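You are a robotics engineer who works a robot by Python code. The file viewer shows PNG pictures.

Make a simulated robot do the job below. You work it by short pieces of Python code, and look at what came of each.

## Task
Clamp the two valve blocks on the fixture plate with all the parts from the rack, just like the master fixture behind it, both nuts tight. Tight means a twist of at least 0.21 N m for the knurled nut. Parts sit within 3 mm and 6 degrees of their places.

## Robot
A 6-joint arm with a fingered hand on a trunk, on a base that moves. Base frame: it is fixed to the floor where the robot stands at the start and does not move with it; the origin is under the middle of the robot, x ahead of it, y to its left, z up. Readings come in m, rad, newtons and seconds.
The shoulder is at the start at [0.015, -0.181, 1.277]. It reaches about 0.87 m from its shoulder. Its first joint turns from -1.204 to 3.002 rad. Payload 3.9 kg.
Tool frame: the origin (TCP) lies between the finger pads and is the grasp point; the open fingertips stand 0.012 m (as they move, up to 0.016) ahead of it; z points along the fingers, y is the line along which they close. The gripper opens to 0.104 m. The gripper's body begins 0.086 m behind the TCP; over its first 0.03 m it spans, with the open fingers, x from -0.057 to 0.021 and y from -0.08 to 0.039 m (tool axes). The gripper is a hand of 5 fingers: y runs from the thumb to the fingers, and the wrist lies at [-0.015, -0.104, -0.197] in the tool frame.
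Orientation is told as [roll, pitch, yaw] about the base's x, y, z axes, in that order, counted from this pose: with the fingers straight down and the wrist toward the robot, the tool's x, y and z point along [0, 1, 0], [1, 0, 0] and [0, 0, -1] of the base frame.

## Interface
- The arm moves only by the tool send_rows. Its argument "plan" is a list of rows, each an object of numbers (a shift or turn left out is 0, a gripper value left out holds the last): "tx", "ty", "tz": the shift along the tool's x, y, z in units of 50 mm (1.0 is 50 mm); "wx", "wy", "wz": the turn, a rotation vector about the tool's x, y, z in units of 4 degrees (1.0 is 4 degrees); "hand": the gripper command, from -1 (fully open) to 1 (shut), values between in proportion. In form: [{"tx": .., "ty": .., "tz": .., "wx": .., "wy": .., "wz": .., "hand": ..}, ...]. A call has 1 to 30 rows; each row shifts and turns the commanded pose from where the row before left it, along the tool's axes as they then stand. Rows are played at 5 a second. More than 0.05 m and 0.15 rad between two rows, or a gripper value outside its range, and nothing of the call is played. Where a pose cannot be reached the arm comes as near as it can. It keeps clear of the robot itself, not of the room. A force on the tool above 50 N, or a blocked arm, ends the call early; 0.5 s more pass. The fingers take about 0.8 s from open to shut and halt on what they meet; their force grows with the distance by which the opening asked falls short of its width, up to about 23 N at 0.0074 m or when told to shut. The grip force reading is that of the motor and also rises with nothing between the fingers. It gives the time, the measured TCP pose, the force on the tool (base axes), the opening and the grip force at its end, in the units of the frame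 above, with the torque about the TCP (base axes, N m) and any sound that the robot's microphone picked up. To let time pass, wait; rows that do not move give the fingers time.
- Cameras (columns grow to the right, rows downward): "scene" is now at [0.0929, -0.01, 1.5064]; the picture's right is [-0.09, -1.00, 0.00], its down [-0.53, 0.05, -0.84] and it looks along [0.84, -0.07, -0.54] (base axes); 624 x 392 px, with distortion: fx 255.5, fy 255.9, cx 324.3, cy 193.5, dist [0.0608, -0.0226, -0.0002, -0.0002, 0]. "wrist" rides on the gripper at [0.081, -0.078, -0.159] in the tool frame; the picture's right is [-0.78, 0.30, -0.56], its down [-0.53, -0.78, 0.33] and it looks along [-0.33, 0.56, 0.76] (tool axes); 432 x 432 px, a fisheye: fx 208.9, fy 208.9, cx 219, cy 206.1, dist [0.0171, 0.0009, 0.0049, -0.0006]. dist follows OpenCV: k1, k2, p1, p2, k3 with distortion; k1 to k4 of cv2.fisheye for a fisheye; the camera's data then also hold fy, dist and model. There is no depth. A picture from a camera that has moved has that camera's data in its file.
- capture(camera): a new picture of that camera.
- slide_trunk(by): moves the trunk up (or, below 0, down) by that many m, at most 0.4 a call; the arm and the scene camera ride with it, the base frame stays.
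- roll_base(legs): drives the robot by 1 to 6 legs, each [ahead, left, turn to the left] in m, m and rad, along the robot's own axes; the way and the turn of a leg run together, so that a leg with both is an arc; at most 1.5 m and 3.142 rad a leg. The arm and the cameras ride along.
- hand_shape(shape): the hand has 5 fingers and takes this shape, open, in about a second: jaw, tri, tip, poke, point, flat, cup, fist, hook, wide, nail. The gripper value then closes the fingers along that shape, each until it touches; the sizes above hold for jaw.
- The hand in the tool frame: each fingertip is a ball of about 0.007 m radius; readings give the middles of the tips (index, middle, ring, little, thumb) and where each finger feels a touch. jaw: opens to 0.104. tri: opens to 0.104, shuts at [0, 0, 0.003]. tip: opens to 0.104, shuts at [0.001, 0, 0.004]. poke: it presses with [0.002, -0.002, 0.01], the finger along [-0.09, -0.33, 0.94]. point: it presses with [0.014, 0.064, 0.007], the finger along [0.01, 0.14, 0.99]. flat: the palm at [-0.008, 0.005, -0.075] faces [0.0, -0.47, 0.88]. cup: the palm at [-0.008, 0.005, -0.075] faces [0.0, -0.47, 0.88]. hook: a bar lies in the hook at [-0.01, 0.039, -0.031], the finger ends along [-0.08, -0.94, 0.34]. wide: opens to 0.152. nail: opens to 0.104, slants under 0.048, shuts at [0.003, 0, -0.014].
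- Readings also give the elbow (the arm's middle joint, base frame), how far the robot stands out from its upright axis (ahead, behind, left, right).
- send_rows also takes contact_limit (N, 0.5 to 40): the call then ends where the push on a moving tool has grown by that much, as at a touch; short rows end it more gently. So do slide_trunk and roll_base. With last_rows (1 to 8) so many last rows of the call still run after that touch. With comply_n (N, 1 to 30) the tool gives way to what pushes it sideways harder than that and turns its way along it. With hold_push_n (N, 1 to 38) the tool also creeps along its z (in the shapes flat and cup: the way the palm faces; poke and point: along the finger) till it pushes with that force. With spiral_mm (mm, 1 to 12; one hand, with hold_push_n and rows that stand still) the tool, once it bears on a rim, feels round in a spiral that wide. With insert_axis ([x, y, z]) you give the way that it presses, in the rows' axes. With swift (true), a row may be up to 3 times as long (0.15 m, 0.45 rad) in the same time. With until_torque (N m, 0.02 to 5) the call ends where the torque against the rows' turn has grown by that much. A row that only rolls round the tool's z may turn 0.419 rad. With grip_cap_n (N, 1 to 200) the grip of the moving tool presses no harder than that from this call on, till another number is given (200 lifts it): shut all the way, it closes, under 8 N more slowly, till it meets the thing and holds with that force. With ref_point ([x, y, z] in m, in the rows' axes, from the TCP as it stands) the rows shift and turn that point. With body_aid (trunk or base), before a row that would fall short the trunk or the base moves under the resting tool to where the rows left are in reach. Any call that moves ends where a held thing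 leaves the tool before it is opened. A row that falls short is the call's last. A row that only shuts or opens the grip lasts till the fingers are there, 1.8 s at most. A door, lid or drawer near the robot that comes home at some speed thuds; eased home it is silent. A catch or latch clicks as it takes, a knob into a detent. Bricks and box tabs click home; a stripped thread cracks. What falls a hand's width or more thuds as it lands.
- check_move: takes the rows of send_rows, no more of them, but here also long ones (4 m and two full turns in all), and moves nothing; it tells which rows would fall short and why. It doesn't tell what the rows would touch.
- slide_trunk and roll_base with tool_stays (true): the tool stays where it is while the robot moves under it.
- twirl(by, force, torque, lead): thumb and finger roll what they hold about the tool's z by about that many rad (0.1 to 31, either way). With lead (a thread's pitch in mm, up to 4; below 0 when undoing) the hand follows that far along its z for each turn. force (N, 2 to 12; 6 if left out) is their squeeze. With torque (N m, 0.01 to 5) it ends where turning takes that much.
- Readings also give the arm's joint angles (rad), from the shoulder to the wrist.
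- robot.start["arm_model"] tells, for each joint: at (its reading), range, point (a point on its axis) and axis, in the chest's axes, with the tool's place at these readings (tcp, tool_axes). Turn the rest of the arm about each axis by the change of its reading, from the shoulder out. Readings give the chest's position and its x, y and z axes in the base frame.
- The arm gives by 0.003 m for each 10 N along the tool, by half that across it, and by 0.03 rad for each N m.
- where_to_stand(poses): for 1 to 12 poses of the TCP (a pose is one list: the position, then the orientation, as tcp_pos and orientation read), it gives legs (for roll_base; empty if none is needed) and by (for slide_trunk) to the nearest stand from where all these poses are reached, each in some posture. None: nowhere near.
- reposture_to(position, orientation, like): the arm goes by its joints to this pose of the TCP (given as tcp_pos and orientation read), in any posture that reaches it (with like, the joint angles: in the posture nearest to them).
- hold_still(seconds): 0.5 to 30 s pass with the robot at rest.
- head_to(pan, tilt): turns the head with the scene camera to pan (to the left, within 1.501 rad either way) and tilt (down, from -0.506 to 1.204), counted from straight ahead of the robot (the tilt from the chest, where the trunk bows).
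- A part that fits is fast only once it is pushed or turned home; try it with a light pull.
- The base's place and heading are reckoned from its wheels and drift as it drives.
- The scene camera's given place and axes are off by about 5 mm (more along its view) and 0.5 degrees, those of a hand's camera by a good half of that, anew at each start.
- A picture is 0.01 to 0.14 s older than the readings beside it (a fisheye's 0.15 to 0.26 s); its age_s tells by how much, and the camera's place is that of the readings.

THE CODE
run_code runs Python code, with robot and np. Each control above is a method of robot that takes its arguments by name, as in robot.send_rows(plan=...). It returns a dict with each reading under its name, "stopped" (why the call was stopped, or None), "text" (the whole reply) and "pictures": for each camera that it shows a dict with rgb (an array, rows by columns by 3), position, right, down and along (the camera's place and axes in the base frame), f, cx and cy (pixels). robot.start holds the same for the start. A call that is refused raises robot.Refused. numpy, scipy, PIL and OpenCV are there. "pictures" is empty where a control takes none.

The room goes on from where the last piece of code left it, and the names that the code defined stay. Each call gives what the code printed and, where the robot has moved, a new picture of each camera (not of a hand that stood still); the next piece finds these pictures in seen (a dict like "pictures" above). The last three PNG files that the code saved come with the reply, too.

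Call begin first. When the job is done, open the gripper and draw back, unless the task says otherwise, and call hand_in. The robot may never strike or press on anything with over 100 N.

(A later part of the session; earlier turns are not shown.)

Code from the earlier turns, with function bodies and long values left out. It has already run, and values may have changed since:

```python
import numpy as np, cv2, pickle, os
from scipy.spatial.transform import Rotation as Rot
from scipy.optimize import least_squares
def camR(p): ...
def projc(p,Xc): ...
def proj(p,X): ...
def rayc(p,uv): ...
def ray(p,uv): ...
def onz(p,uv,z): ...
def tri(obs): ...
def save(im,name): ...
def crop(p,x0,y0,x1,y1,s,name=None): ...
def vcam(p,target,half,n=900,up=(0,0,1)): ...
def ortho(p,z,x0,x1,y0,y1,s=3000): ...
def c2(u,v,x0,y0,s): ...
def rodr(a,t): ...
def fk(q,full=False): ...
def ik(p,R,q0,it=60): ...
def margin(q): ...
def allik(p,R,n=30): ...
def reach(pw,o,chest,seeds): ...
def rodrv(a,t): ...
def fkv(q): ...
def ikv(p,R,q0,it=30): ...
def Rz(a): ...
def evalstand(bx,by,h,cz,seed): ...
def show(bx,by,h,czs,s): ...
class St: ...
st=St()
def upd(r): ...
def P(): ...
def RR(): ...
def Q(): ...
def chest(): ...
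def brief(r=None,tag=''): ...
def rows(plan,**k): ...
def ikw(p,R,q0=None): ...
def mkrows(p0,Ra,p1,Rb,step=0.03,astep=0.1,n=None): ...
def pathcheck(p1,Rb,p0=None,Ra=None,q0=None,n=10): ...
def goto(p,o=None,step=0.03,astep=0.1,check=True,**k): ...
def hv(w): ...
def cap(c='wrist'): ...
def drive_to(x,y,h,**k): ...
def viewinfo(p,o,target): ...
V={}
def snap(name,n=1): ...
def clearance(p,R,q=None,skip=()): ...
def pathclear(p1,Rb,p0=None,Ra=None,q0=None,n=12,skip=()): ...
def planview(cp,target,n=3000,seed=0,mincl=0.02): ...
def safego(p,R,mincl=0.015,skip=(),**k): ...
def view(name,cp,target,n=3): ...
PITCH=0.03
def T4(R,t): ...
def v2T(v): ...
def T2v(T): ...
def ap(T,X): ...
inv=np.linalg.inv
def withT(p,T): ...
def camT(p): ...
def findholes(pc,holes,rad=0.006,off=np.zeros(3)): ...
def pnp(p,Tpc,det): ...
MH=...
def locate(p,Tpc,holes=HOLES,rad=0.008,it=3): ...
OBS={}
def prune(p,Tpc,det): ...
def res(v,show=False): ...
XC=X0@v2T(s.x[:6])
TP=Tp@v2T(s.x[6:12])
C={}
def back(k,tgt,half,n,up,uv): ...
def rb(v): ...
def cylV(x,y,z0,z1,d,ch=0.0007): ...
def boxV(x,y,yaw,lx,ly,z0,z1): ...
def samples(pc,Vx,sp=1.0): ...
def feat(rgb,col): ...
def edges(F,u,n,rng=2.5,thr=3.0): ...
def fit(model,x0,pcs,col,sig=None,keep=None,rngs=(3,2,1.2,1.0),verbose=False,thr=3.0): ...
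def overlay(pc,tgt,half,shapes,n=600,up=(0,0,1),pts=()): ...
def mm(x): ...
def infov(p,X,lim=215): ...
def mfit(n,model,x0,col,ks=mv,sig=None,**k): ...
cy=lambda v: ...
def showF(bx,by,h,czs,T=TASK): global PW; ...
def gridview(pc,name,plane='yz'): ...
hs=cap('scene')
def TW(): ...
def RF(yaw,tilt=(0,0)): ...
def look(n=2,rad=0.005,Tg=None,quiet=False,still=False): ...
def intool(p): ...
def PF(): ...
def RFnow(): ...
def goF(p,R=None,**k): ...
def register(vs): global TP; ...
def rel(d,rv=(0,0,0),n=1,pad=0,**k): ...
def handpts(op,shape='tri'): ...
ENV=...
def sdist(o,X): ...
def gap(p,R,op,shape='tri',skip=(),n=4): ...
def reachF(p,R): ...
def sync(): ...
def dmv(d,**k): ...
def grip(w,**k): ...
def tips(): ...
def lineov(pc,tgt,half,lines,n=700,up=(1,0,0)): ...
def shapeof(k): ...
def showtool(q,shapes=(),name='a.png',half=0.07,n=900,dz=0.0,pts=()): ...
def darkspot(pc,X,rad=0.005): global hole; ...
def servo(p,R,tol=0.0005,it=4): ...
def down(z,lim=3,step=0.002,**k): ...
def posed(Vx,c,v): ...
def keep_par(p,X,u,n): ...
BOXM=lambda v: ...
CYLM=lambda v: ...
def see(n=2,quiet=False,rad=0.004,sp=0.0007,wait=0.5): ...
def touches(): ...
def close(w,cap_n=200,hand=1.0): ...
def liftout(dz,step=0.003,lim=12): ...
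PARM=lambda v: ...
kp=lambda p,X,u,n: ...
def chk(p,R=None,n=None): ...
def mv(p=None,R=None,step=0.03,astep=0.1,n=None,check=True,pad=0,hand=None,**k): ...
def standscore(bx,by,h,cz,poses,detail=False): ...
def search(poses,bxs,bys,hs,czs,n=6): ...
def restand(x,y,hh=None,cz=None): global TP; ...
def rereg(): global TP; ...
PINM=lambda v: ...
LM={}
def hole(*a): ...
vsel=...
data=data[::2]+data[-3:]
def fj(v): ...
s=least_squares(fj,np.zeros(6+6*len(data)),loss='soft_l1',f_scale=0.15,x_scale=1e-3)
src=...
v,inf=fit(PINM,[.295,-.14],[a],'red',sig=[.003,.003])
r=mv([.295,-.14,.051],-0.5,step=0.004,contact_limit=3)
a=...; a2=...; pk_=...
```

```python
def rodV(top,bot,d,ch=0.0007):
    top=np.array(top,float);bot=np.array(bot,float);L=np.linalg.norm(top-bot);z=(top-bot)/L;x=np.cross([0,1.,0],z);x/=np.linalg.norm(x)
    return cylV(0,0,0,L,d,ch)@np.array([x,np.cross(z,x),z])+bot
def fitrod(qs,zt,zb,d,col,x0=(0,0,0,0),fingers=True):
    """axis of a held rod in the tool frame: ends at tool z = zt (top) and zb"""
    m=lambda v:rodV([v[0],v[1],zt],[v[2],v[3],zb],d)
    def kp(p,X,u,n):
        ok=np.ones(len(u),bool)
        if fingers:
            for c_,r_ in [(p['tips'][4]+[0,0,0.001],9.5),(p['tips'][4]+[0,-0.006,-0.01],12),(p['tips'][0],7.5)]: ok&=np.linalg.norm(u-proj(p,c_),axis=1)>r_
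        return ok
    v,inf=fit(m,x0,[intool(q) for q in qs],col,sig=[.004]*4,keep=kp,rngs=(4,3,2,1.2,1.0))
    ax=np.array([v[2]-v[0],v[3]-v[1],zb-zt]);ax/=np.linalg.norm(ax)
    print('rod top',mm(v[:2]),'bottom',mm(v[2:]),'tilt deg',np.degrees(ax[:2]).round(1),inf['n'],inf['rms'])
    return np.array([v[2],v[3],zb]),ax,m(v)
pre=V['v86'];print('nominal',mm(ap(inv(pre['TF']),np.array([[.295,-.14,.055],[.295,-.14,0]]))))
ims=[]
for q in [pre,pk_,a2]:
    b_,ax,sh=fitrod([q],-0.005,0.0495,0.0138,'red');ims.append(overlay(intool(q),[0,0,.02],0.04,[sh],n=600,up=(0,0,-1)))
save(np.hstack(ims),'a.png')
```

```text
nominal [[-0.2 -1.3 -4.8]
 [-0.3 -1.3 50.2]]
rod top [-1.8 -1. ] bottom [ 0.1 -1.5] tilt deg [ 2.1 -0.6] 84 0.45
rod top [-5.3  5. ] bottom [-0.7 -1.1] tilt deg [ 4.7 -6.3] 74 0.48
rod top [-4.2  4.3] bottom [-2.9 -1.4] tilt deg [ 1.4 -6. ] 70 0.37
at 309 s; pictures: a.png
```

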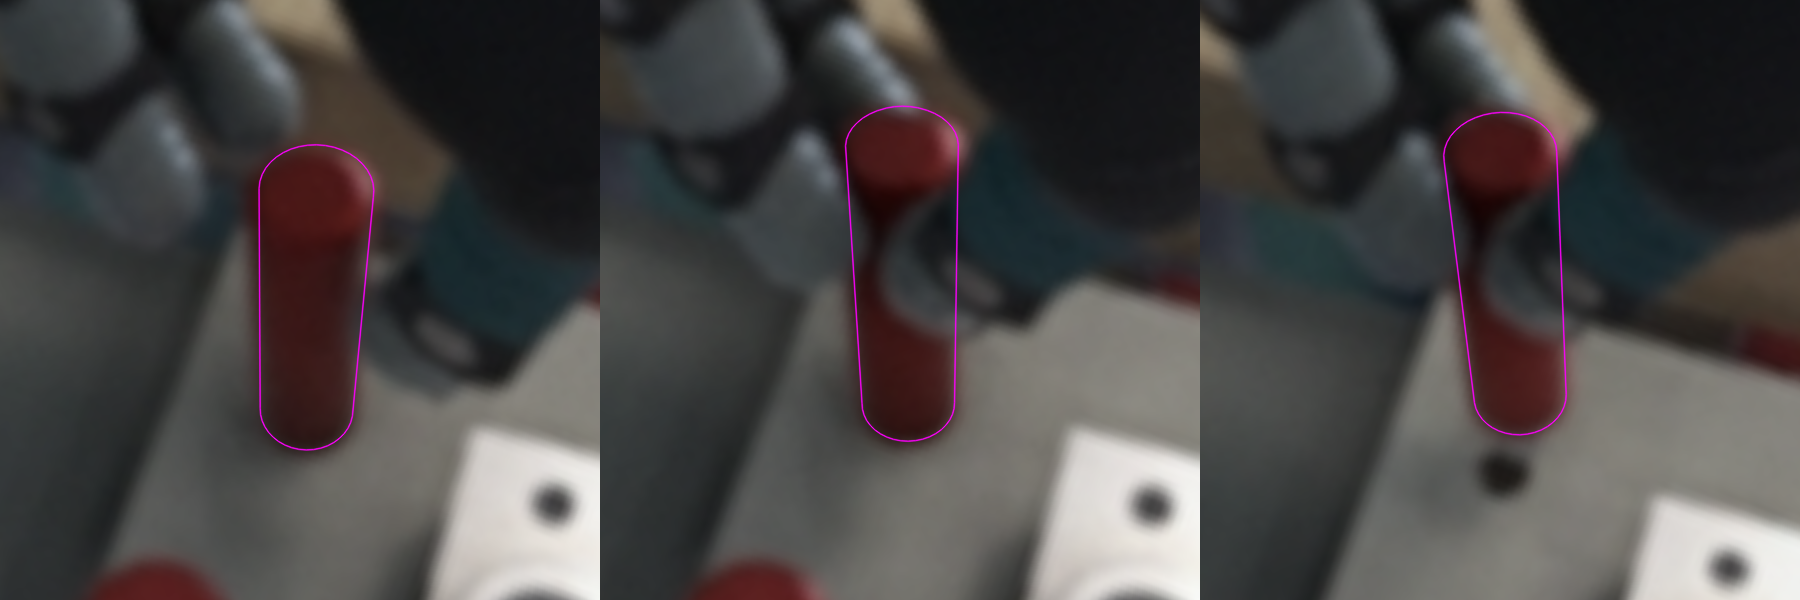

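```python
del ENV['pin5'];LM[('r',5)]=np.array([.2952,-.14,-.0008])
dmv([-0.005,0,0.03],step=0.01);mv([.27,-.135,.15],-0.45);mv([.1,-.08,.15],0.3);see()
mv([.06,-.075,.11],1.3);a=see();print(touches(),tips())
upd(robot.head_to(pan=-0.75,tilt=0.9));hs=cap('scene');hsF=withT(hs,inv(TP)@camT(hs))
ims=[]
for col in ['red','any']:
    b_,ax,sh=fitrod([a],-0.005,0.0495,0.0138,col,x0=[-.004,.004,-.002,-.001]);ims.append(overlay(intool(a),[0,0,.02],0.04,[sh],n=600,up=(0,0,-1)))
ims.append(overlay(hsF,ap(a['TF'],[0,0,.02]),0.06,[ap(a['TF'],sh)],n=600));print(mm(ap(inv(a['TF']),hsF['position'])))
save(np.hstack(ims),'a.png')
```

```text
Traceback (most recent call last):
  File "code67", line 3, in <module>
    dmv([-0.005,0,0.03],step=0.01);mv([.27,-.135,.15],-0.45);mv([.1,-.08,.15],0.3);see()
                                                             ~~^^^^^^^^^^^^^^^^^^^
Exception: check_move: would fall short: row 5, 6, 7, 8 (row 5: the arm can't take that pose from this posture; short by 0.023 m and 0.087 rad; no clear posture reaches the last pose from here; it does with the base -0.071 m ahead and 0.071 to the left; it does with the tool turned by [-0.14, 0.506, 0.0] rad about the base axes; with body_aid the robot looks for a place from which the rows are in reach)
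fingertips at the last pose, as now bent (base frame): [[1.163, -0.097, 1.014], [1.177, -0.114, 1.013], [1.161, -0.132, 1.082], [1.164, -0.143, 1.087], [1.155, -0.104, 1.016]]
at 312 s; pictures: scene, wrist
```

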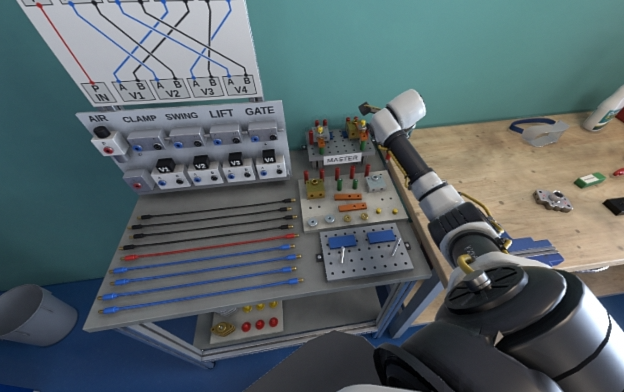

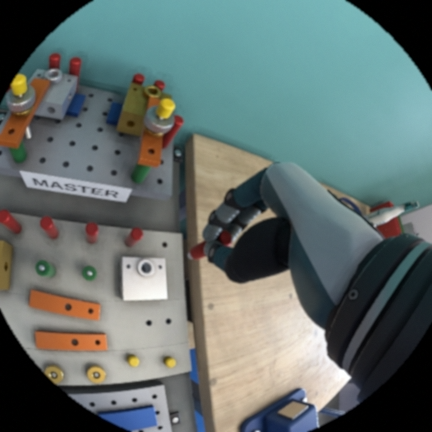

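```python
HUB=[.135,0.0,.145]
mv(HUB,0.1);restand(0.52,0.18)
mv([.06,-.075,.11],1.3);a=see();print(touches(),tips())
upd(robot.head_to(pan=-0.75,tilt=0.8));hs=cap('scene');hsF=withT(hs,inv(TP)@camT(hs))
ims=[]
for col in ['red','any']:
    b_,ax,sh=fitrod([a],-0.005,0.0495,0.0138,col,x0=[-.004,.004,-.002,-.001]);ims.append(overlay(intool(a),[0,0,.02],0.04,[sh],n=600,up=(0,0,-1)))
ims.append(overlay(hsF,ap(a['TF'],[0,0,.02]),0.06,[ap(a['TF'],sh)],n=600));print(mm(ap(inv(a['TF']),hsF['position'])))
save(np.hstack(ims),'a.png')
```

```text
base [0.5241, 0.1819, 0.414] None
look v89 pnp 30 0.05 tcpF [133.3  -0.4 145.4] o [ -1.6  -5.8 104.5] pnp-read [-2.  -0.8  0.1] [ 2.2 -8.9 -3.1]
see v90 holes 33 tcpF [ 59.8 -76.2 111.4] o [  -3.    -1.  1298.6] upd [-0.2 -1.2  1.4] vs read [-0.   1.  -1.1] F [-0.12, -0.51, -0.72]
['touch: [-, [-0.009, 0.0101, 0.0026], -, -, [-0.0003, -0.0034, 0.0013]]'] [[7.0, 0.1, 0.5], [-12.0, 12.7, 1.6], [0.9, -6.9, 1.6]]
rod top [-6.1  4. ] bottom [-5.4  1.6] tilt deg [ 0.7 -2.6] 49 0.24
rod top [-6.9  4.4] bottom [-1.7 -1. ] tilt deg [ 5.4 -5.6] 55 0.32
[ 576.7   69.4 -578.1]
at 324 s; pictures: scene, wrist, a.png
```

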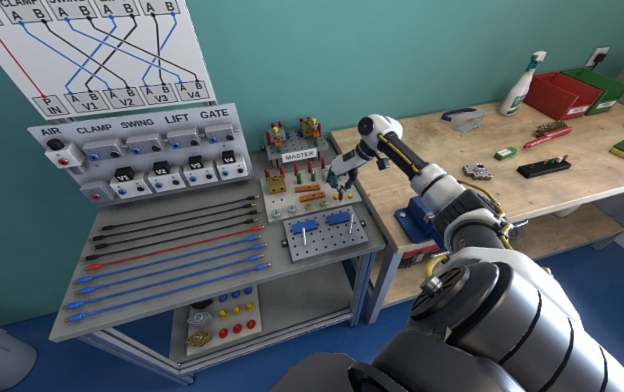

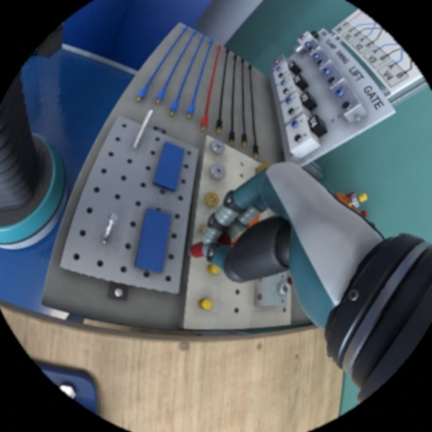

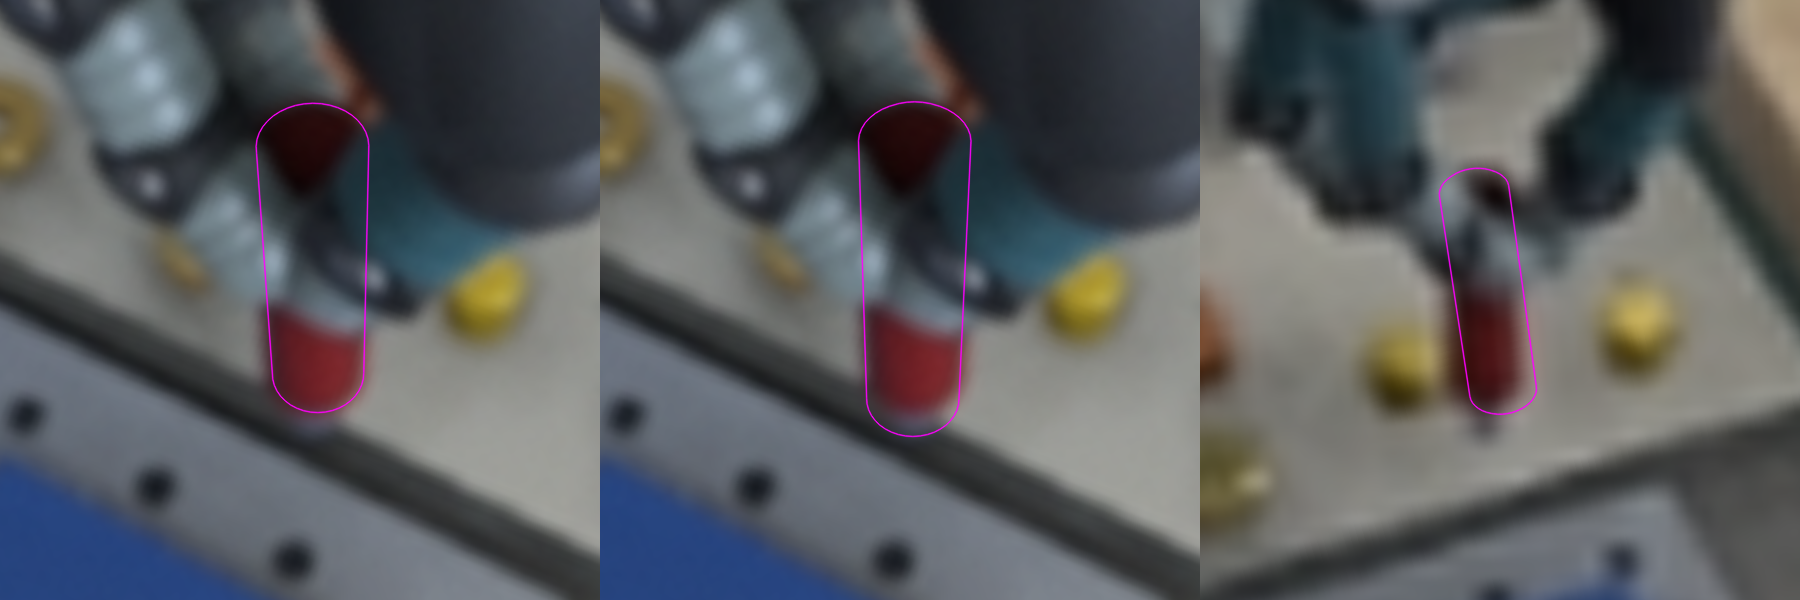

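```python
def alignR(R,ax):
    d=R@ax;t=np.array([0,0,-1.]);c=np.cross(d,t);return Rot.from_rotvec(c/max(np.linalg.norm(c),1e-9)*np.arcsin(np.linalg.norm(c))).as_matrix()@R
b_,ax,sh=fitrod([a],-0.005,0.0495,0.0138,'red',x0=[-.005,.004,-.004,.001])
X=hole(4,6);Rr=alignR(RF(1.3),ax);pt=b_+ax*0.014
mv(X+[0,0,.006]-Rr@pt,Rr,step=0.015);b=see();print(touches(),tips())
b2,ax2,sh=fitrod([b],-0.005,0.0495,0.0138,'red',x0=[-.005,.004,-.004,.001]);pt=b2+ax2*0.014;print('tip',mm(ap(b['TF'],pt)))
save(overlay(b,X+[0,0,.02],0.04,[ap(b['TF'],sh),ap(b['TF'],rodV(b2,pt,.006)),cylV(X[0],X[1],-0.0001,0,.007,0)],n=800),'a.png')
```

```text
rod top [-6.1  4. ] bottom [-5.4  1.6] tilt deg [ 0.7 -2.6] 49 0.24
see v91 holes 30 tcpF [ 52.8 -77.6  68.1] o [ -11.3  -40.6 1298.7] upd [-0.4 -0.5 -1.2] vs read [ 0.5  0.  -0.4] F [-0.29, -0.01, -0.04]
['touch: [-, [-0.0101, 0.0103, 0.0023], -, -, [-0.0018, -0.0042, 0.0012]]'] [[7.0, 0.1, 0.5], [-12.0, 12.7, 1.6], [-0.1, -8.1, 2.4]]
rod top [-7.3  3.8] bottom [-5.8  1.3] tilt deg [ 1.5 -2.6] 53 0.21
tip [ 59.6 -76.1   4.7]
at 326 s; pictures: scene, wrist, a.png
```

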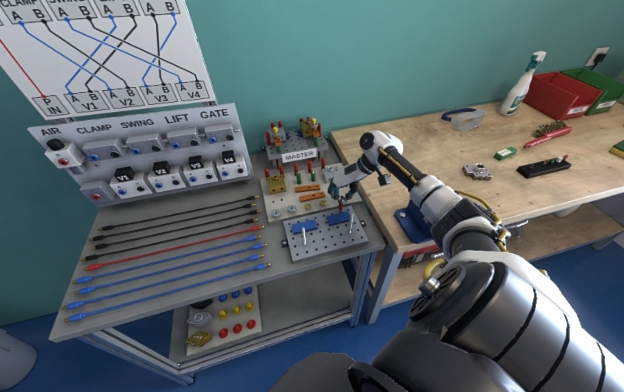

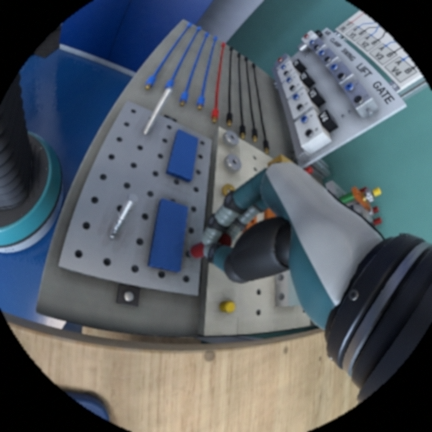

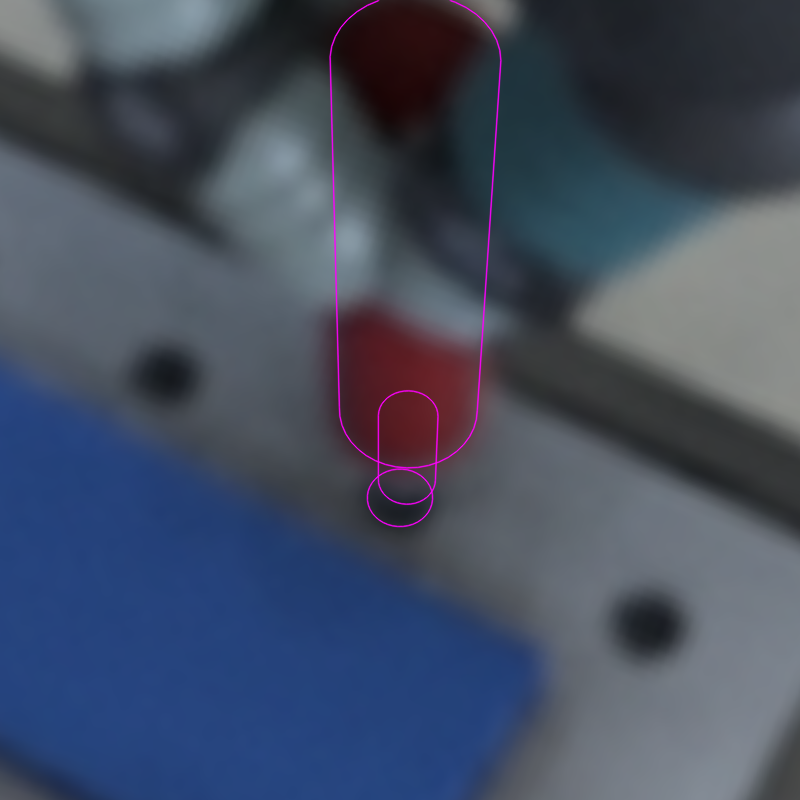

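```python
dmv([0.0003,0.0009,0]);z0=st.T[2,3]
r=down(z0-0.021,2.0,step=0.0015);c=see();print(touches(),tips(),'sank',mm(z0-st.T[2,3]))
b2,ax2,sh=fitrod([c],-0.005,0.0495,0.0145,'red',x0=[-.005,.004,-.004,.001]);pt=b2+ax2*0.014;print('tip',mm(ap(c['TF'],pt)))
save(overlay(c,X+[0,0,.02],0.04,[ap(c['TF'],sh),cylV(X[0],X[1],-0.0001,0,.007,0)],n=800),'a.png')
```

```text
STOPPED: stopped in row 15: the force on the tool changed by as much as was ask at [ 52.  -77.8  50.5]
down -> [ 52.2 -77.4  50.6] F [0.25, 0.11, 0.12] M [0.02, -0.06, -0.02] []
see v92 holes 29 tcpF [ 52.  -76.8  50.4] o [  -9.7  -39.3 1299.1] upd [-0.   0.9 -0.2] vs read [-0.1  0.7 -0.6] F [0.5, 0.53, 0.99]
['touch: [[0.0022, 0.0016, -0.0023], [-0.0065, 0.0114, 0.0037], -, -, [-0.0028, -0.0035, 0.0025]]'] [[7.1, -1.0, 0.2], [-8.5, 14.9, 2.9], [-2.9, -8.6, 2.4]] sank 17.7
rod top [-6.   3.4] bottom [-5.8  1.5] tilt deg [ 0.3 -2.1] 49 0.24
tip [ 59.  -75.2 -13. ]
at 331 s; pictures: scene, wrist, a.png
```

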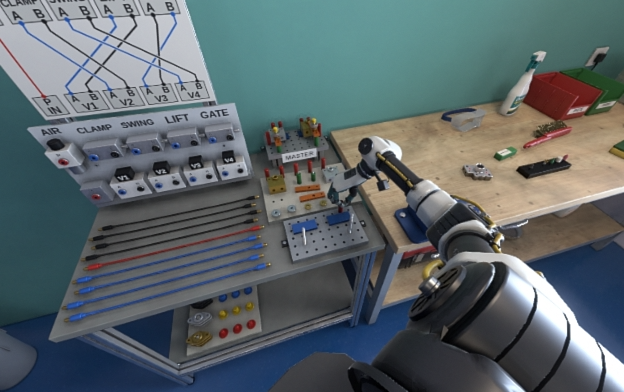

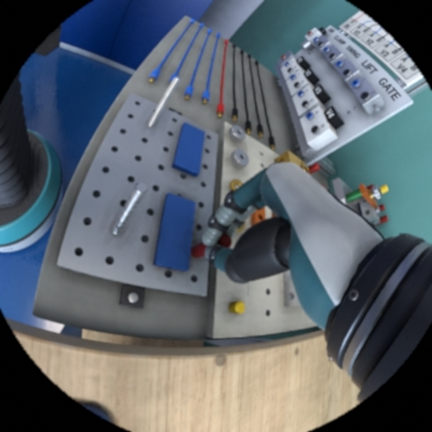

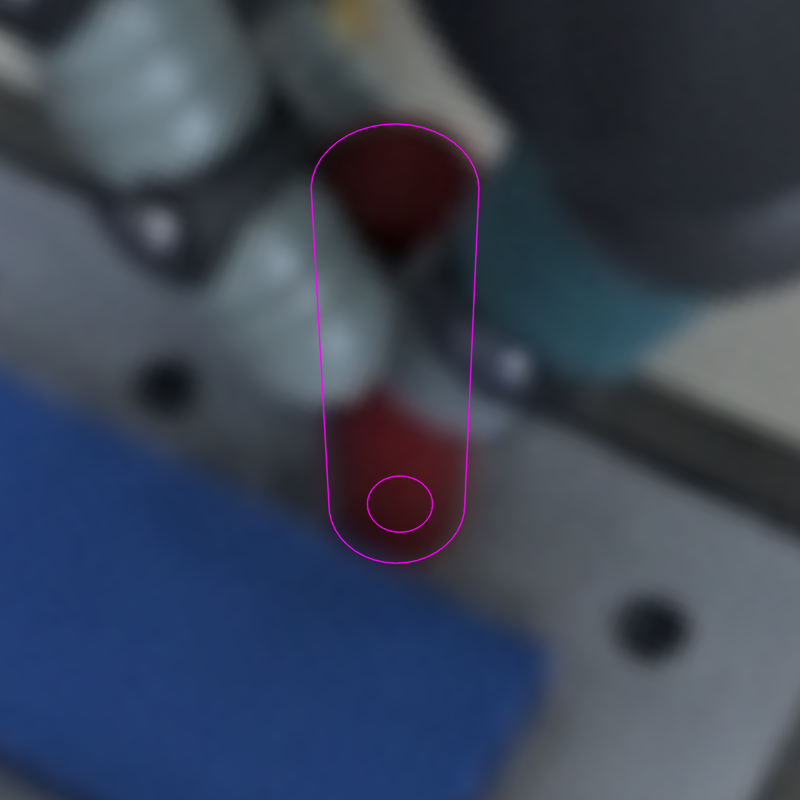

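```python
grip(0.03);print(touches(),tips());dmv([0,0,0.025],step=0.008);mv([.08,-.04,.135],0.7);d1=see();mv(HUB,0.1);d2=see()
def checkrod(X,L,d,col,qs):
    m=lambda v:rodV([v[0],v[1],v[4]],[v[2],v[3],0],d)
    v,inf=fit(m,[X[0],X[1],X[0],X[1],L],qs,col,sig=[.003]*5);print('placed: top',mm(v[:2]),'foot',mm(v[2:4]),'height',mm(v[4]),inf['n'],inf['rms']);return m(v)
sh=checkrod(X,.0553,.0146,'red',[d1,d2]);ENV['p46']=('c',X[0],X[1],.016,0,.056);st.hidden|={(4,6)}
save(np.hstack([overlay(x,X+[0,0,.02],0.06,[sh],n=700) for x in (d1,d2)]),'a.png')
```

```text
[] [[9.3, 20.9, 4.3], [-8.4, 22.3, 3.9], [-0.2, -23.3, 2.8]]
see v93 holes 32 tcpF [ 79.4 -39.8 135.9] o [  1.5   0.4 701.9] upd [-0.6  0.2  0.9] vs read [ 0.   0.8 -0.3] F [-0.15, -0.1, 0.12]
see v94 holes 35 tcpF [136.6  -0.2 144.5] o [  5.4   0.3 106. ] upd [ 1.6 -0.2 -0.5] vs read [ 0.3 -0.6  0.2] F [-0.15, -0.42, 0.03]
placed: top [ 59.3 -74.9] foot [ 58.3 -74.8] height 55.2 105 0.29
at 339 s; pictures: scene, wrist, a.png
```

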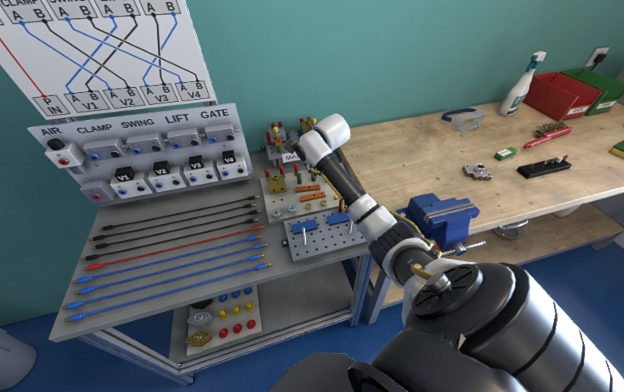

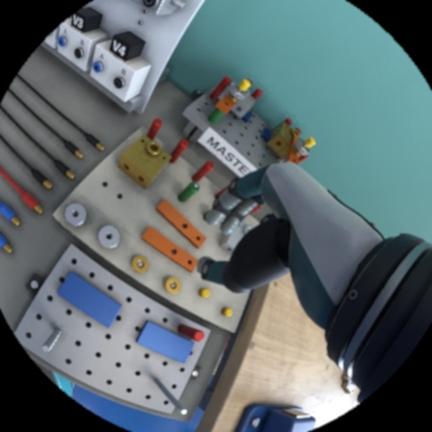

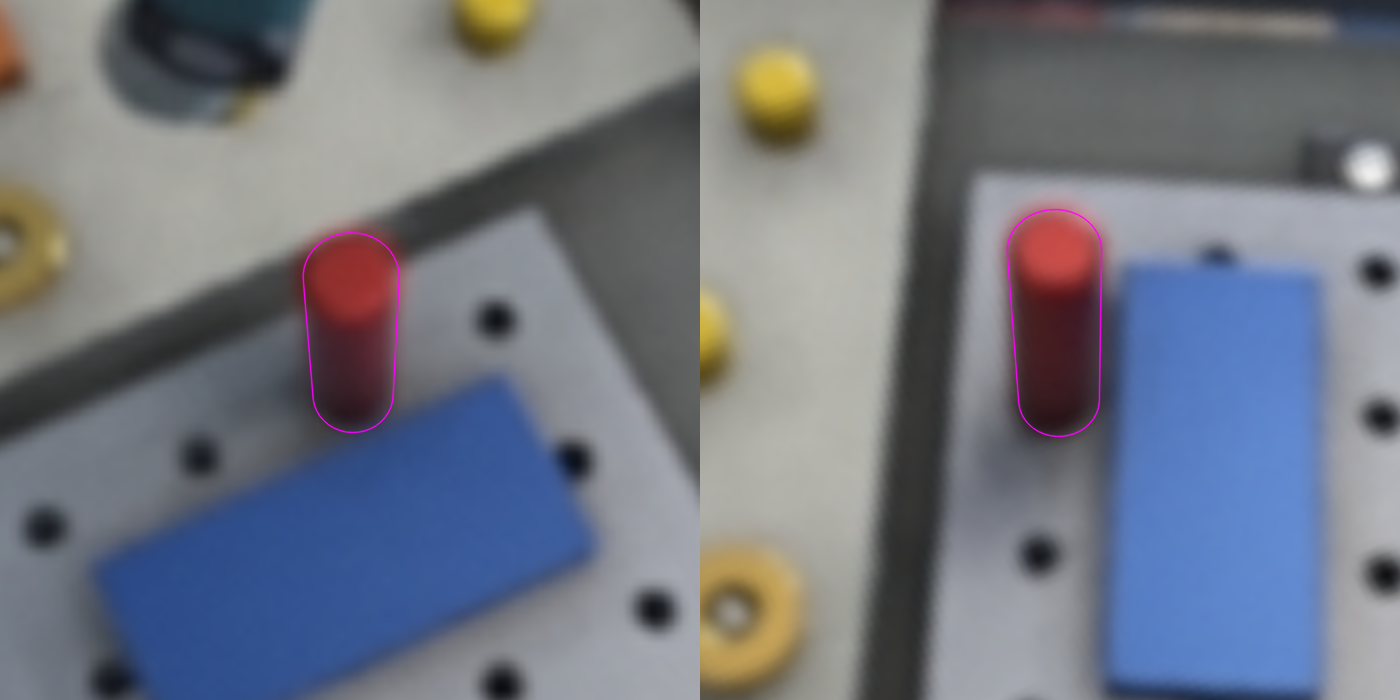

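```python
def approach_rod(name,yaw,z,off,shape='tri',op=0.024,zh=0.085):
    o=ENV[name];X=np.array([o[1],o[2],0]);R=RF(yaw);p=X-R@[off[0],off[1],0]
    g=min(gap(p+[0,0,zz],R,op,shape,skip=(name,),n=1)[0] for zz in np.arange(z,0.13,0.004));print('gap',g)
    mv(p+[-0.012,0,.13],R);see(quiet=True);mv(p+[0,0,zh],R,step=0.012);see(quiet=True);mv(p+[0,0,z+0.018],R,step=0.005);a=see()
    r=mv(p+[0,0,z],R,step=0.004,contact_limit=3);a=see()
    if r['stopped'] or touches(): raise Exception('touch on the way down %s'%touches())
    e=p[:2]-st.T[:2,3]
    if np.abs(e).max()>0.0006: mv(p+[0,0,z],R);a=see()
    print('rod in tool',mm(ap(inv(st.T),X+[0,0,z-0.003])));return a
grip(0.024);restand(0.64,0.19)
pre=approach_rod('pin4',-0.7,0.051,(0.0,0.002))
close(0.014,cap_n=7);a=see();print(touches(),tips())
dmv([0,0,0.004]);upd(robot.hold_still(seconds=6));a2=see();print(touches(),tips(),st.r['grasp_force'],st.r['opening'])
ims=[]
for q in [pre,a,a2]:
    b_,ax,sh=fitrod([q],-0.0045,0.0505,0.0142,'red');ims.append(overlay(intool(q),[0,0,.02],0.04,[sh],n=600,up=(0,0,-1)))
save(np.hstack(ims),'a.png')
```

```text
base [0.6376, 0.1894, 0.412] None
look v95 pnp 27 0.05 tcpF [134.9  -2.6 145.2] o [ 0.9  0.1 97.3] pnp-read [ 1.2 -1.5 -0. ] [ 1.5 -7.1 -2.4]
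gap (8.4, 'mplate', 'index')
see v98 holes 17 tcpF [294.6 -82.2  69.4] o [   1.4    1.7 -702.1] upd [1.1 0.5 0.4] vs read [ 0.6 -0.2  0.9] F [0.19, 0.24, -0.12]
see v99 holes 15 tcpF [293.6 -82.9  51.3] o [   3.7   -2.9 -693.9] upd [ 0.1 -0.2  0.3] vs read [1.5 0.7 1.8] F [-0.05, -0.11, 0.15]
rod in tool [0.  1.8 3.3]
closed op 0.0152 g 7.0 F [-0.01, 0.12, -0.01] M [0.0, -0.04, 0.03] ['touch: [[0.0054, 0.008, 0.0031], [-0.0055, 0.0076, 0.0035], -, -, [-0.0005, -0.0055, 0.0022]]'] [[8.8, 13.6, 3.1], [-7.7, 13.0, 2.9], [-0.5, -11.3, 2.0]]
see v100 holes 15 tcpF [293.7 -83.   51.5] o [   4.7   -3.5 -693.3] upd [ 0.1 -0.1  0.2] vs read [1.6 0.7 2. ] F [0.22, -0.14, -0.06]
['touch: [[0.0047, 0.0084, 0.003], [-0.0053, 0.0079, 0.0037], -, -, [0.0, -0.0048, 0.0025]]'] [[8.8, 13.6, 3.1], [-7.7, 13.0, 2.9], [-0.5, -11.3, 2.0]]
see v101 holes 15 tcpF [293.3 -82.9  55.1] o [   4.7   -3.5 -693.5] upd [-0.4  0.1 -0.3] vs read [0.4 2.  2.1] F [0.13, -0.05, -0.38]
['touch: [[0.005, 0.0077, 0.0039], [-0.0054, 0.0065, 0.0039], -, -, [-0.0011, -0.0055, 0.0032]]'] [[8.5, 11.6, 3.8], [-8.8, 12.2, 3.8], [-0.2, -12.3, 2.4]] 6.6 0.0105
rod top [-0.   1.4] bottom [0.2 1.7] tilt deg [0.2 0.3] 86 0.31
rod top [-0.4  2.3] bottom [-0.5  1.8] tilt deg [-0.1 -0.5] 79 0.26
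rod top [0. 1.] bottom [0.6 0.8] tilt deg [ 0.6 -0.3] 76 0.27
at 363 s; pictures: scene, wrist, a.png
```

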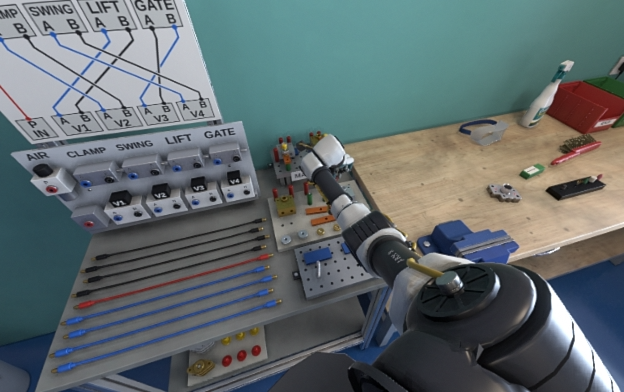

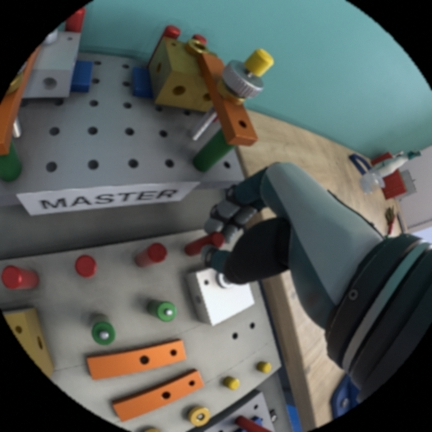

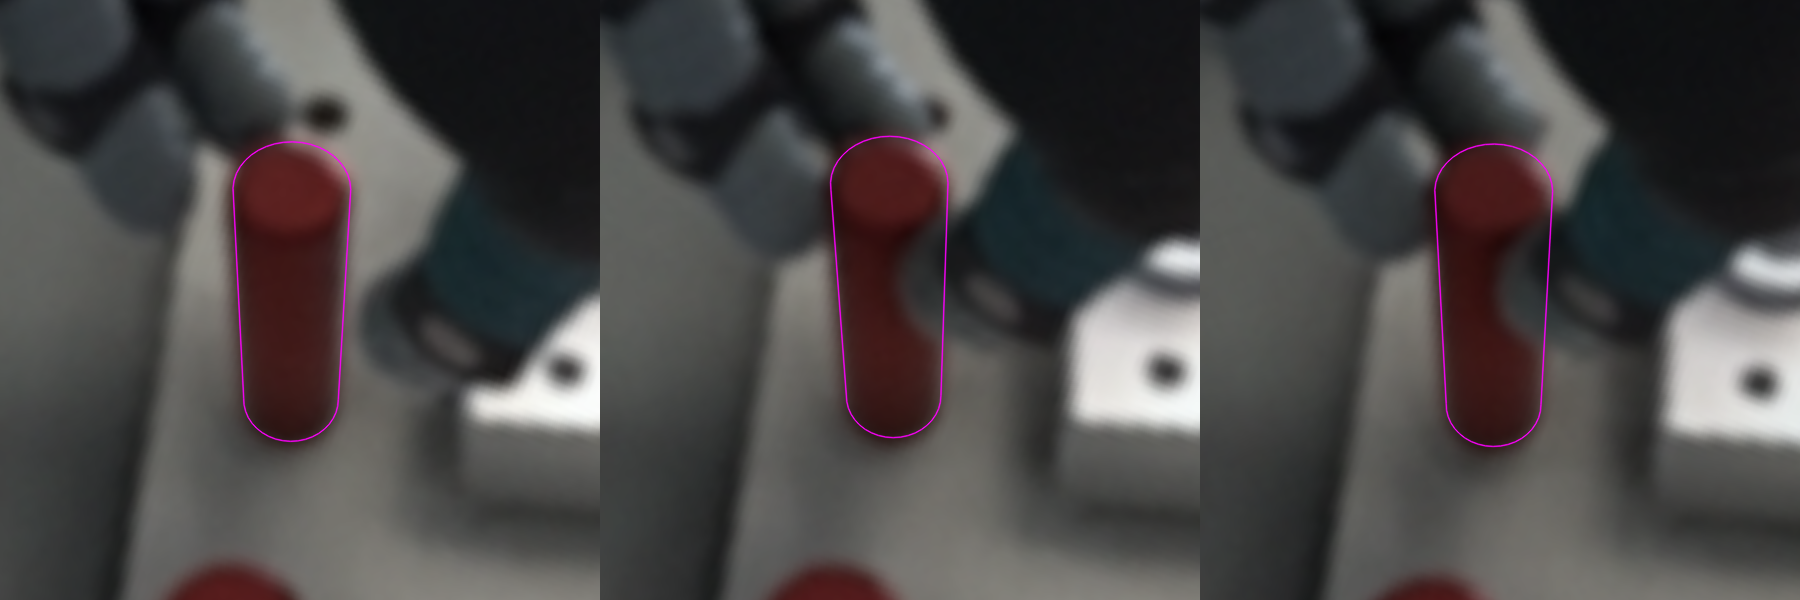

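```python
def carry_out(name):
    o=ENV.pop(name)
    dmv([0,0,0.018],step=0.003);dmv([-0.003,0,0.02],step=0.007);mv([min(st.T[0,3],.275),st.T[1,3],.15]);mv(HUB+np.array([0,0,.005]),0.1)
    LM[('r',name)]=np.array([o[1]+.0002,o[2],-.0008])
def place_rod(hh,yaw,zt,zb,d,col,peg=0.014,x0=(0,.001,0,.001),name='a.png'):
    X=hole(*hh);R=RF(yaw)
    mv(X+[0,0,.145],R);a=see();print(touches())
    b_,ax,sh=fitrod([a],zt,zb,d,col,x0=x0)
    if np.degrees(np.hypot(*ax[:2]))>1.5: R=alignR(R,ax)
    pt=b_+ax*peg;mv(X+[0,0,.022]-R@pt,R,step=0.015);see(quiet=True);mv(X+[0,0,.005]-R@pt,R,step=0.005)
    for i in range(3):
        b=see(quiet=True);b_,ax,sh=fitrod([b],zt,zb,d,col,x0=x0);pt=b_+ax*peg*0.6+[0,0,peg*0.4];e=X+[0,0,.004]-ap(b['TF'],pt);print('tip error',mm(e),'holes',len(b['det']))
        if np.abs(e[:2]).max()<0.0004: break
        dmv(e*[0.9,0.9,0.5])
    z0=st.T[2,3];zs=z0-(ap(st.T,b_)[2]);r=down(zs-0.003,2.0,step=0.0015);c=see();left=st.T[2,3]-zs;print('left to seat',mm(left),touches())
    b_,ax,sh2=fitrod([c],zt,zb,d,col,x0=x0)
    save(np.hstack([overlay(q,X+[0,0,.02],0.04,[ap(q['TF'],s_),cylV(X[0],X[1],-0.0001,0,.007,0)],n=700) for q,s_ in((b,sh),(c,sh2))]),name)
    return left
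carry_out('pin4');restand(0.52,0.18)
print(gap(hole(4,5)+[0,0,.051],0.,.026))
left=place_rod((4,5),0.0,-0.0045,0.0505,0.0142,'red')
```

```text
base [0.5212, 0.1831, 0.409] None
look v102 pnp 27 0.05 tcpF [135.4  -0.8 150.5] o [-2.4 -5.2 98.5] pnp-read [-2.5 -1.5  1.8] [-0.6 -8.5  0.2]
[(14.0, 'p46', 'middle'), (29.5, 'parA', 'thumb'), (32.8, 'w1', 'index'), (39.5, 'plate', 'thumb')]
see v103 holes 33 tcpF [ 59.9 -45.  144.8] o [-0.1  3.4  2.9] upd [-0.1  0.  -0.2] vs read [0.4 2.  0.5] F [0.48, 0.55, -0.59]
['touch: [[0.0051, 0.0081, 0.0032], [-0.0052, 0.008, 0.003], -, -, [0.0001, -0.0062, 0.0027]]']
rod top [-0.3  1.2] bottom [ 0.8 -0.3] tilt deg [ 1.1 -1.6] 66 0.2
rod top [0.2 1.1] bottom [ 1.  -0.3] tilt deg [ 0.8 -1.4] 76 0.39
tip error [-0.6 -0.3 -1. ] holes 27
rod top [0.2 0.9] bottom [ 0.9 -0.1] tilt deg [ 0.7 -1.1] 74 0.38
tip error [ 0.5  0.1 -0.5] holes 27
rod top [0.1 1. ] bottom [ 0.9 -0. ] tilt deg [ 0.8 -1.1] 74 0.36
tip error [-0.4 -0.2 -0.2] holes 28
STOPPED: stopped in row 14: the force on the tool changed by as much as was ask at [ 58.  -47.1  53.8]
down -> [ 57.6 -47.4  53.7] F [-0.62, -0.11, 0.57] M [-0.01, 0.01, -0.01] []
see v108 holes 25 tcpF [ 58.5 -45.7  52.8] o [-17.4 -30.9   4.4] upd [ 0.5  1.4 -1. ] vs read [ 1.   1.8 -0.9] F [-0.18, 0.04, 0.78]
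left to seat 2.3 ['touch: [[0.0044, 0.0081, 0.0028], [-0.006, 0.007, 0.0038], -, -, [-0.0002, -0.0058, 0.0023]]']
rod top [-0.4  1.4] bottom [ 3.  -1.6] tilt deg [ 3.5 -3.1] 78 0.36
at 386 s; pictures: scene, wrist, a.png
```

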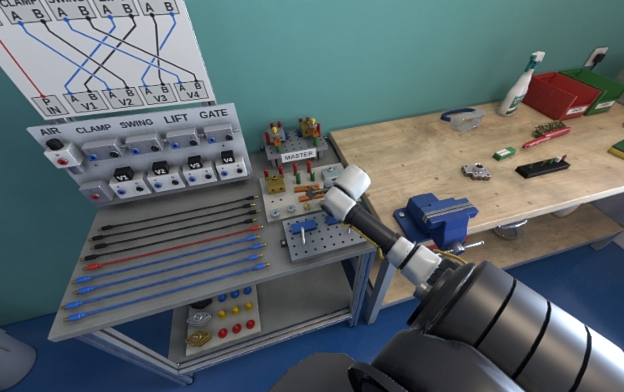

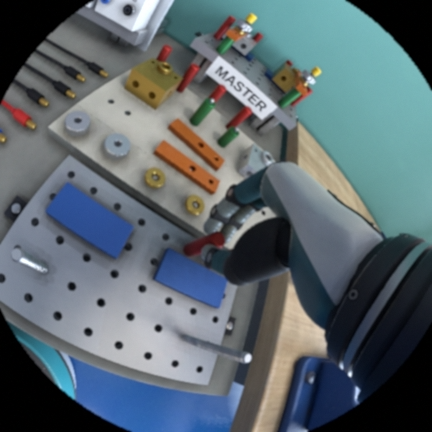

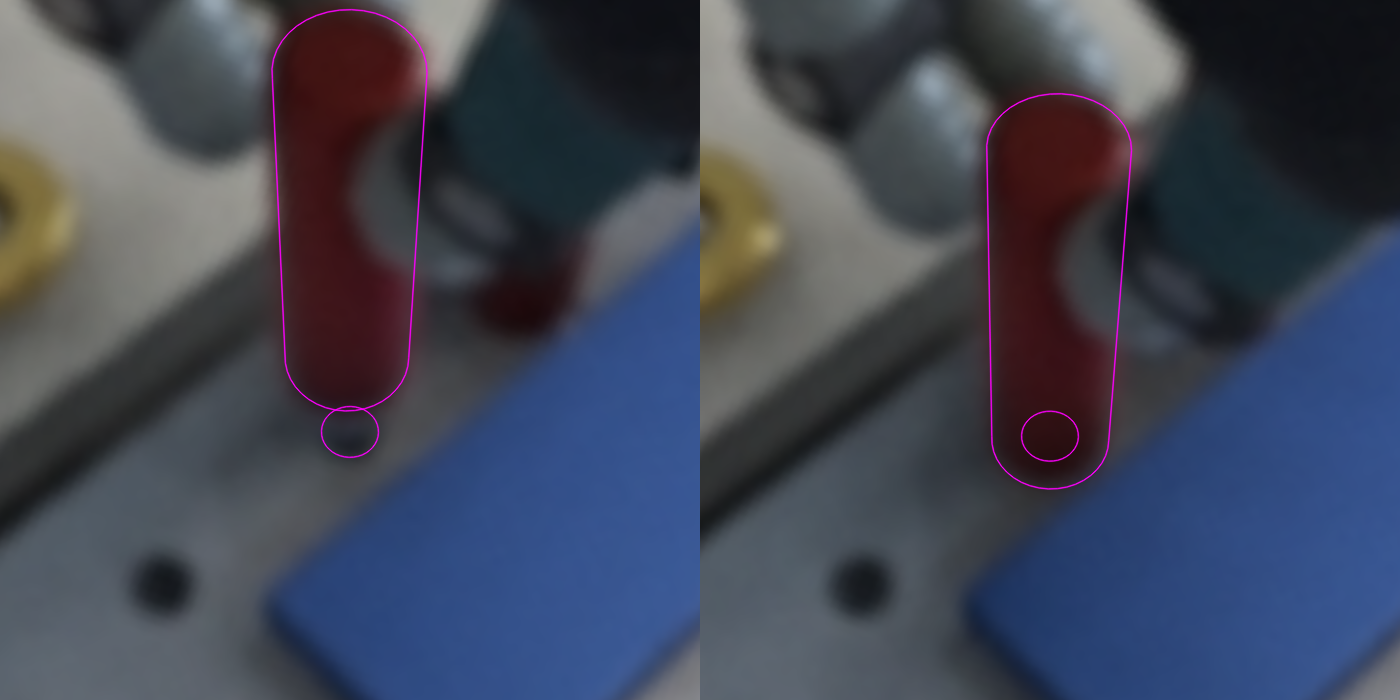

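```python
def release_rod(hh,L,d,col,op=0.026,D=.016):
    X=hole(*hh);grip(op);t=touches();dmv([0,0,0.022],step=0.008);mv([st.T[0,3],st.T[1,3],.14])
    mv([.09,float(np.clip(X[1],-.04,.04)),.14],0.6);st.hidden|={hh};d1=see(quiet=True);mv(HUB,0.1);d2=see(quiet=True)
    sh=checkrod(X,L,d,col,[d1,d2]);ENV['p%d%d'%hh]=('c',X[0],X[1],D,0,L+.001)
    save(np.hstack([overlay(x,X+[0,0,.02],0.06,[sh],n=600) for x in (d1,d2)]),'b.png')
def pick_pin(name,yaw):
    grip(0.024);restand(0.64,0.19)
    pre=approach_rod(name,yaw,0.051,(0.0,0.0015));zb=st.T[2,3]+0.0008
    close(0.014,cap_n=7)
    if len(touches())==0 or st.r['opening']<0.006: raise Exception('no grip')
    carry_out(name);restand(0.52,0.18);return zb
release_rod((4,5),.0553,.0146,'red')
zb=pick_pin('pin3',-0.7)
print(gap(hole(2,7)+[0,0,.051],0.5,.026))
left=place_rod((2,7),0.5,zb-.0555,zb,0.0142,'red')
```

```text
placed: top [ 59.7 -45.7] foot [ 60.4 -45.5] height 55.9 100 0.31
base [0.632, 0.1849, 0.41] None
look v111 pnp 27 0.05 tcpF [132.2  -0.8 147.1] o [ 3.3 -1.7 98.4] pnp-read [2.6 1.9 0.9] [ 2.1 -8.8  1.1]
gap (8.0, 'mplate', 'index')
see v114 holes 20 tcpF [294.5 -26.7  68.7] o [   0.2    3.2 -700.2] upd [ 0.6  0.4 -0.3] vs read [ 1.9 -1.   2.2] F [0.2, 0.05, 0.4]
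see v115 holes 18 tcpF [294.  -26.9  51.5] o [   3.2   -1.5 -701.1] upd [0.1 0.1 0.5] vs read [ 1.4 -0.1  0.7] F [0.02, 0.07, 0.21]
rod in tool [-0.2  1.5  3.5]
closed op 0.0131 g 2.9 F [-0.1, 0.18, 0.29] M [-0.02, -0.02, 0.03] ['touch: [-, [-0.0048, 0.0065, 0.0042], -, -, [-0.0003, -0.0064, 0.0031]]'] [[7.9, 14.2, 3.0], [-8.1, 12.2, 3.8], [0.5, -11.8, 2.6]]
base [0.5261, 0.1819, 0.409] None
look v116 pnp 26 0.05 tcpF [135.4  -0.6 148.3] o [-3.2 -4.9 97. ] pnp-read [ 0.1 -0.2  1.1] [  0.8 -11.2  -2. ]
[(18.8, 'p46', 'middle'), (29.2, 'studR', 'thumb'), (30.0, 'parA', 'index'), (37.1, 'p45', 'index')]
Traceback (most recent call last):
  File "code74", line 16, in <module>
    left=place_rod((2,7),0.5,zb-.0555,zb,0.0142,'red')
  File "code73", line 8, in place_rod
    mv(X+[0,0,.145],R);a=see();print(touches())
    ~~^^^^^^^^^^^^^^^^
Exception: check_move: would fall short: row 4, 5, 6 (row 4: the arm can't take that pose from this posture; short by 0.004 m and 0.0 rad; the last pose is in reach with the trunk moved by -0.4 m; with body_aid the robot looks for a place from which the rows are in reach)
fingertips at the last pose, as now bent (base frame): [[1.07, -0.112, 1.008], [1.075, -0.129, 1.008], [1.069, -0.15, 1.076], [1.073, -0.161, 1.081], [1.051, -0.131, 1.009]]
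at 423 s; pictures: scene, wrist, b.png
```

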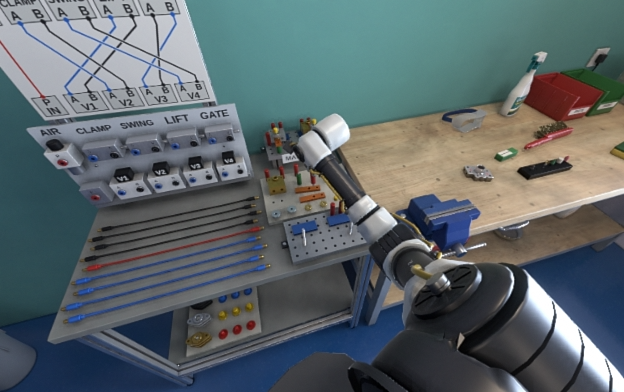

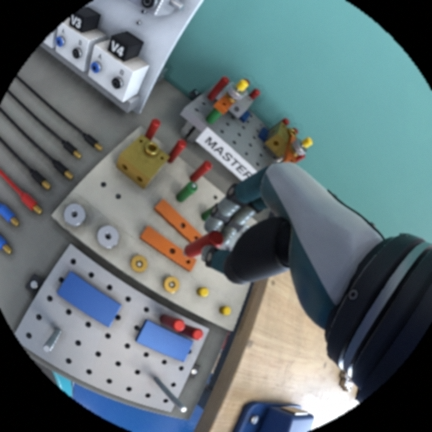

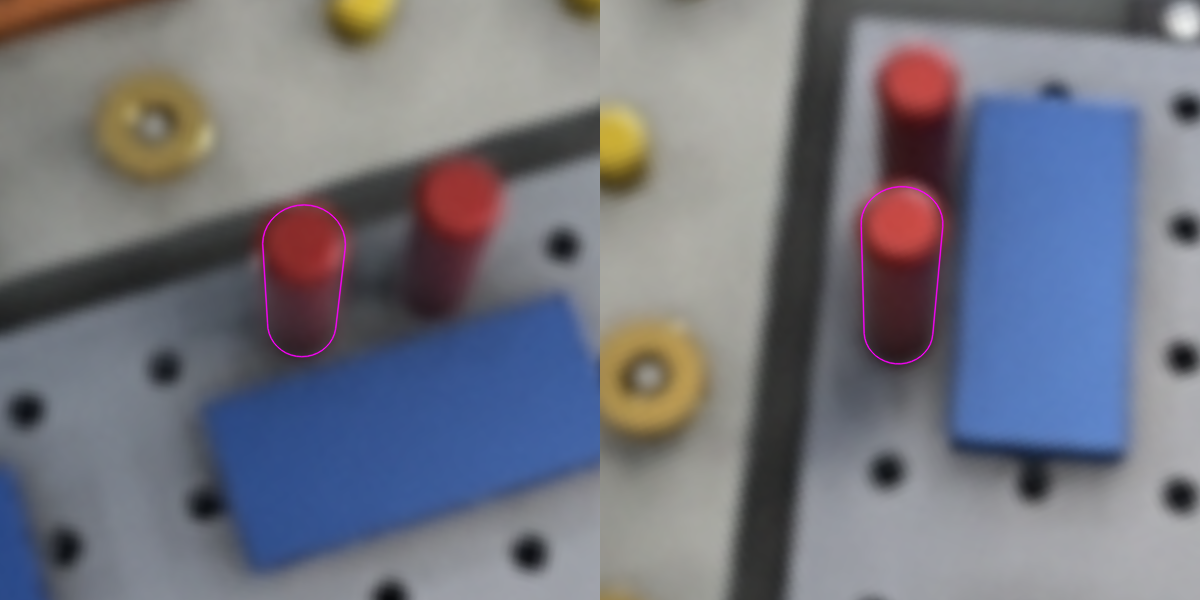

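```python
src=open('lib10.py').read().replace("    print('closed op'","    for i in range(4):\n        if r['grasp_force']>0.8*min(cap_n,16): break\n        r=rows([{'hand':hand}]*3)\n    print('closed op'")
open('lib10.py','w').write(src);exec(src)
print(touches(),tips(),st.r['grasp_force'])
pl_=np.array([[0,-.105,.145,.5],[0,-.105,.05,.5],[0,.105,.145,0],[0,.105,.05,0],[.06,.075,.05,0],[.06,.075,.145,0],[.135,0,.15,.1]])
for s_ in [(0.52,0.18,0.4),(0.5,0.2,0.3),(0.48,0.18,0.4),(0.46,0.18,0.4)]: print(s_,standscore(*s_,1.345,pl_,True)[0].round(2))
restand(0.47,0.18)
left=place_rod((2,7),0.5,zb-.0555,zb,0.0142,'red')
```

```text
['touch: [[0.0053, 0.0087, 0.0027], [-0.0051, 0.0083, 0.0039], -, -, [-0.0008, -0.0058, 0.0033]]'] [[8.3, 12.3, 3.0], [-8.6, 10.5, 4.3], [0.1, -11.4, 2.4]] 4.8
(0.52, 0.18, 0.4) [-9.    0.34  0.37  0.26  0.6   0.46  0.64]
(0.5, 0.2, 0.3) [0.65 0.72 0.39 0.26 0.57 0.52 0.69]
(0.48, 0.18, 0.4) [-9.    0.58  0.42  0.41  0.65  0.52  0.7 ]
(0.46, 0.18, 0.4) [0.52 0.66 0.45 0.48 0.65 0.56 0.61]
base [0.4682, 0.1741, 0.413] None
look v117 pnp 26 0.05 tcpF [135.9  -0.8 147.8] o [-3.6 -3.8 97.1] pnp-read [-1.9  0.3  0.6] [  0.3 -10.1  -0.7]
Traceback (most recent call last):
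  File "code75", line 8, in <module>
    left=place_rod((2,7),0.5,zb-.0555,zb,0.0142,'red')
  File "code73", line 8, in place_rod
    mv(X+[0,0,.145],R);a=see();print(touches())
    ~~^^^^^^^^^^^^^^^^
Exception: check_move: would fall short: row 6 (row 6: the arm can't take that pose from this posture; short by 0.011 m and 0.017 rad; another posture of the arm reaches the last pose; with body_aid the robot looks for a place from which the rows are in reach)
fingertips at the last pose, as now bent (base frame): [[1.07, -0.112, 1.008], [1.075, -0.129, 1.008], [1.069, -0.15, 1.077], [1.073, -0.161, 1.082], [1.052, -0.13, 1.009]]
at 427 s; pictures: scene, wrist
```

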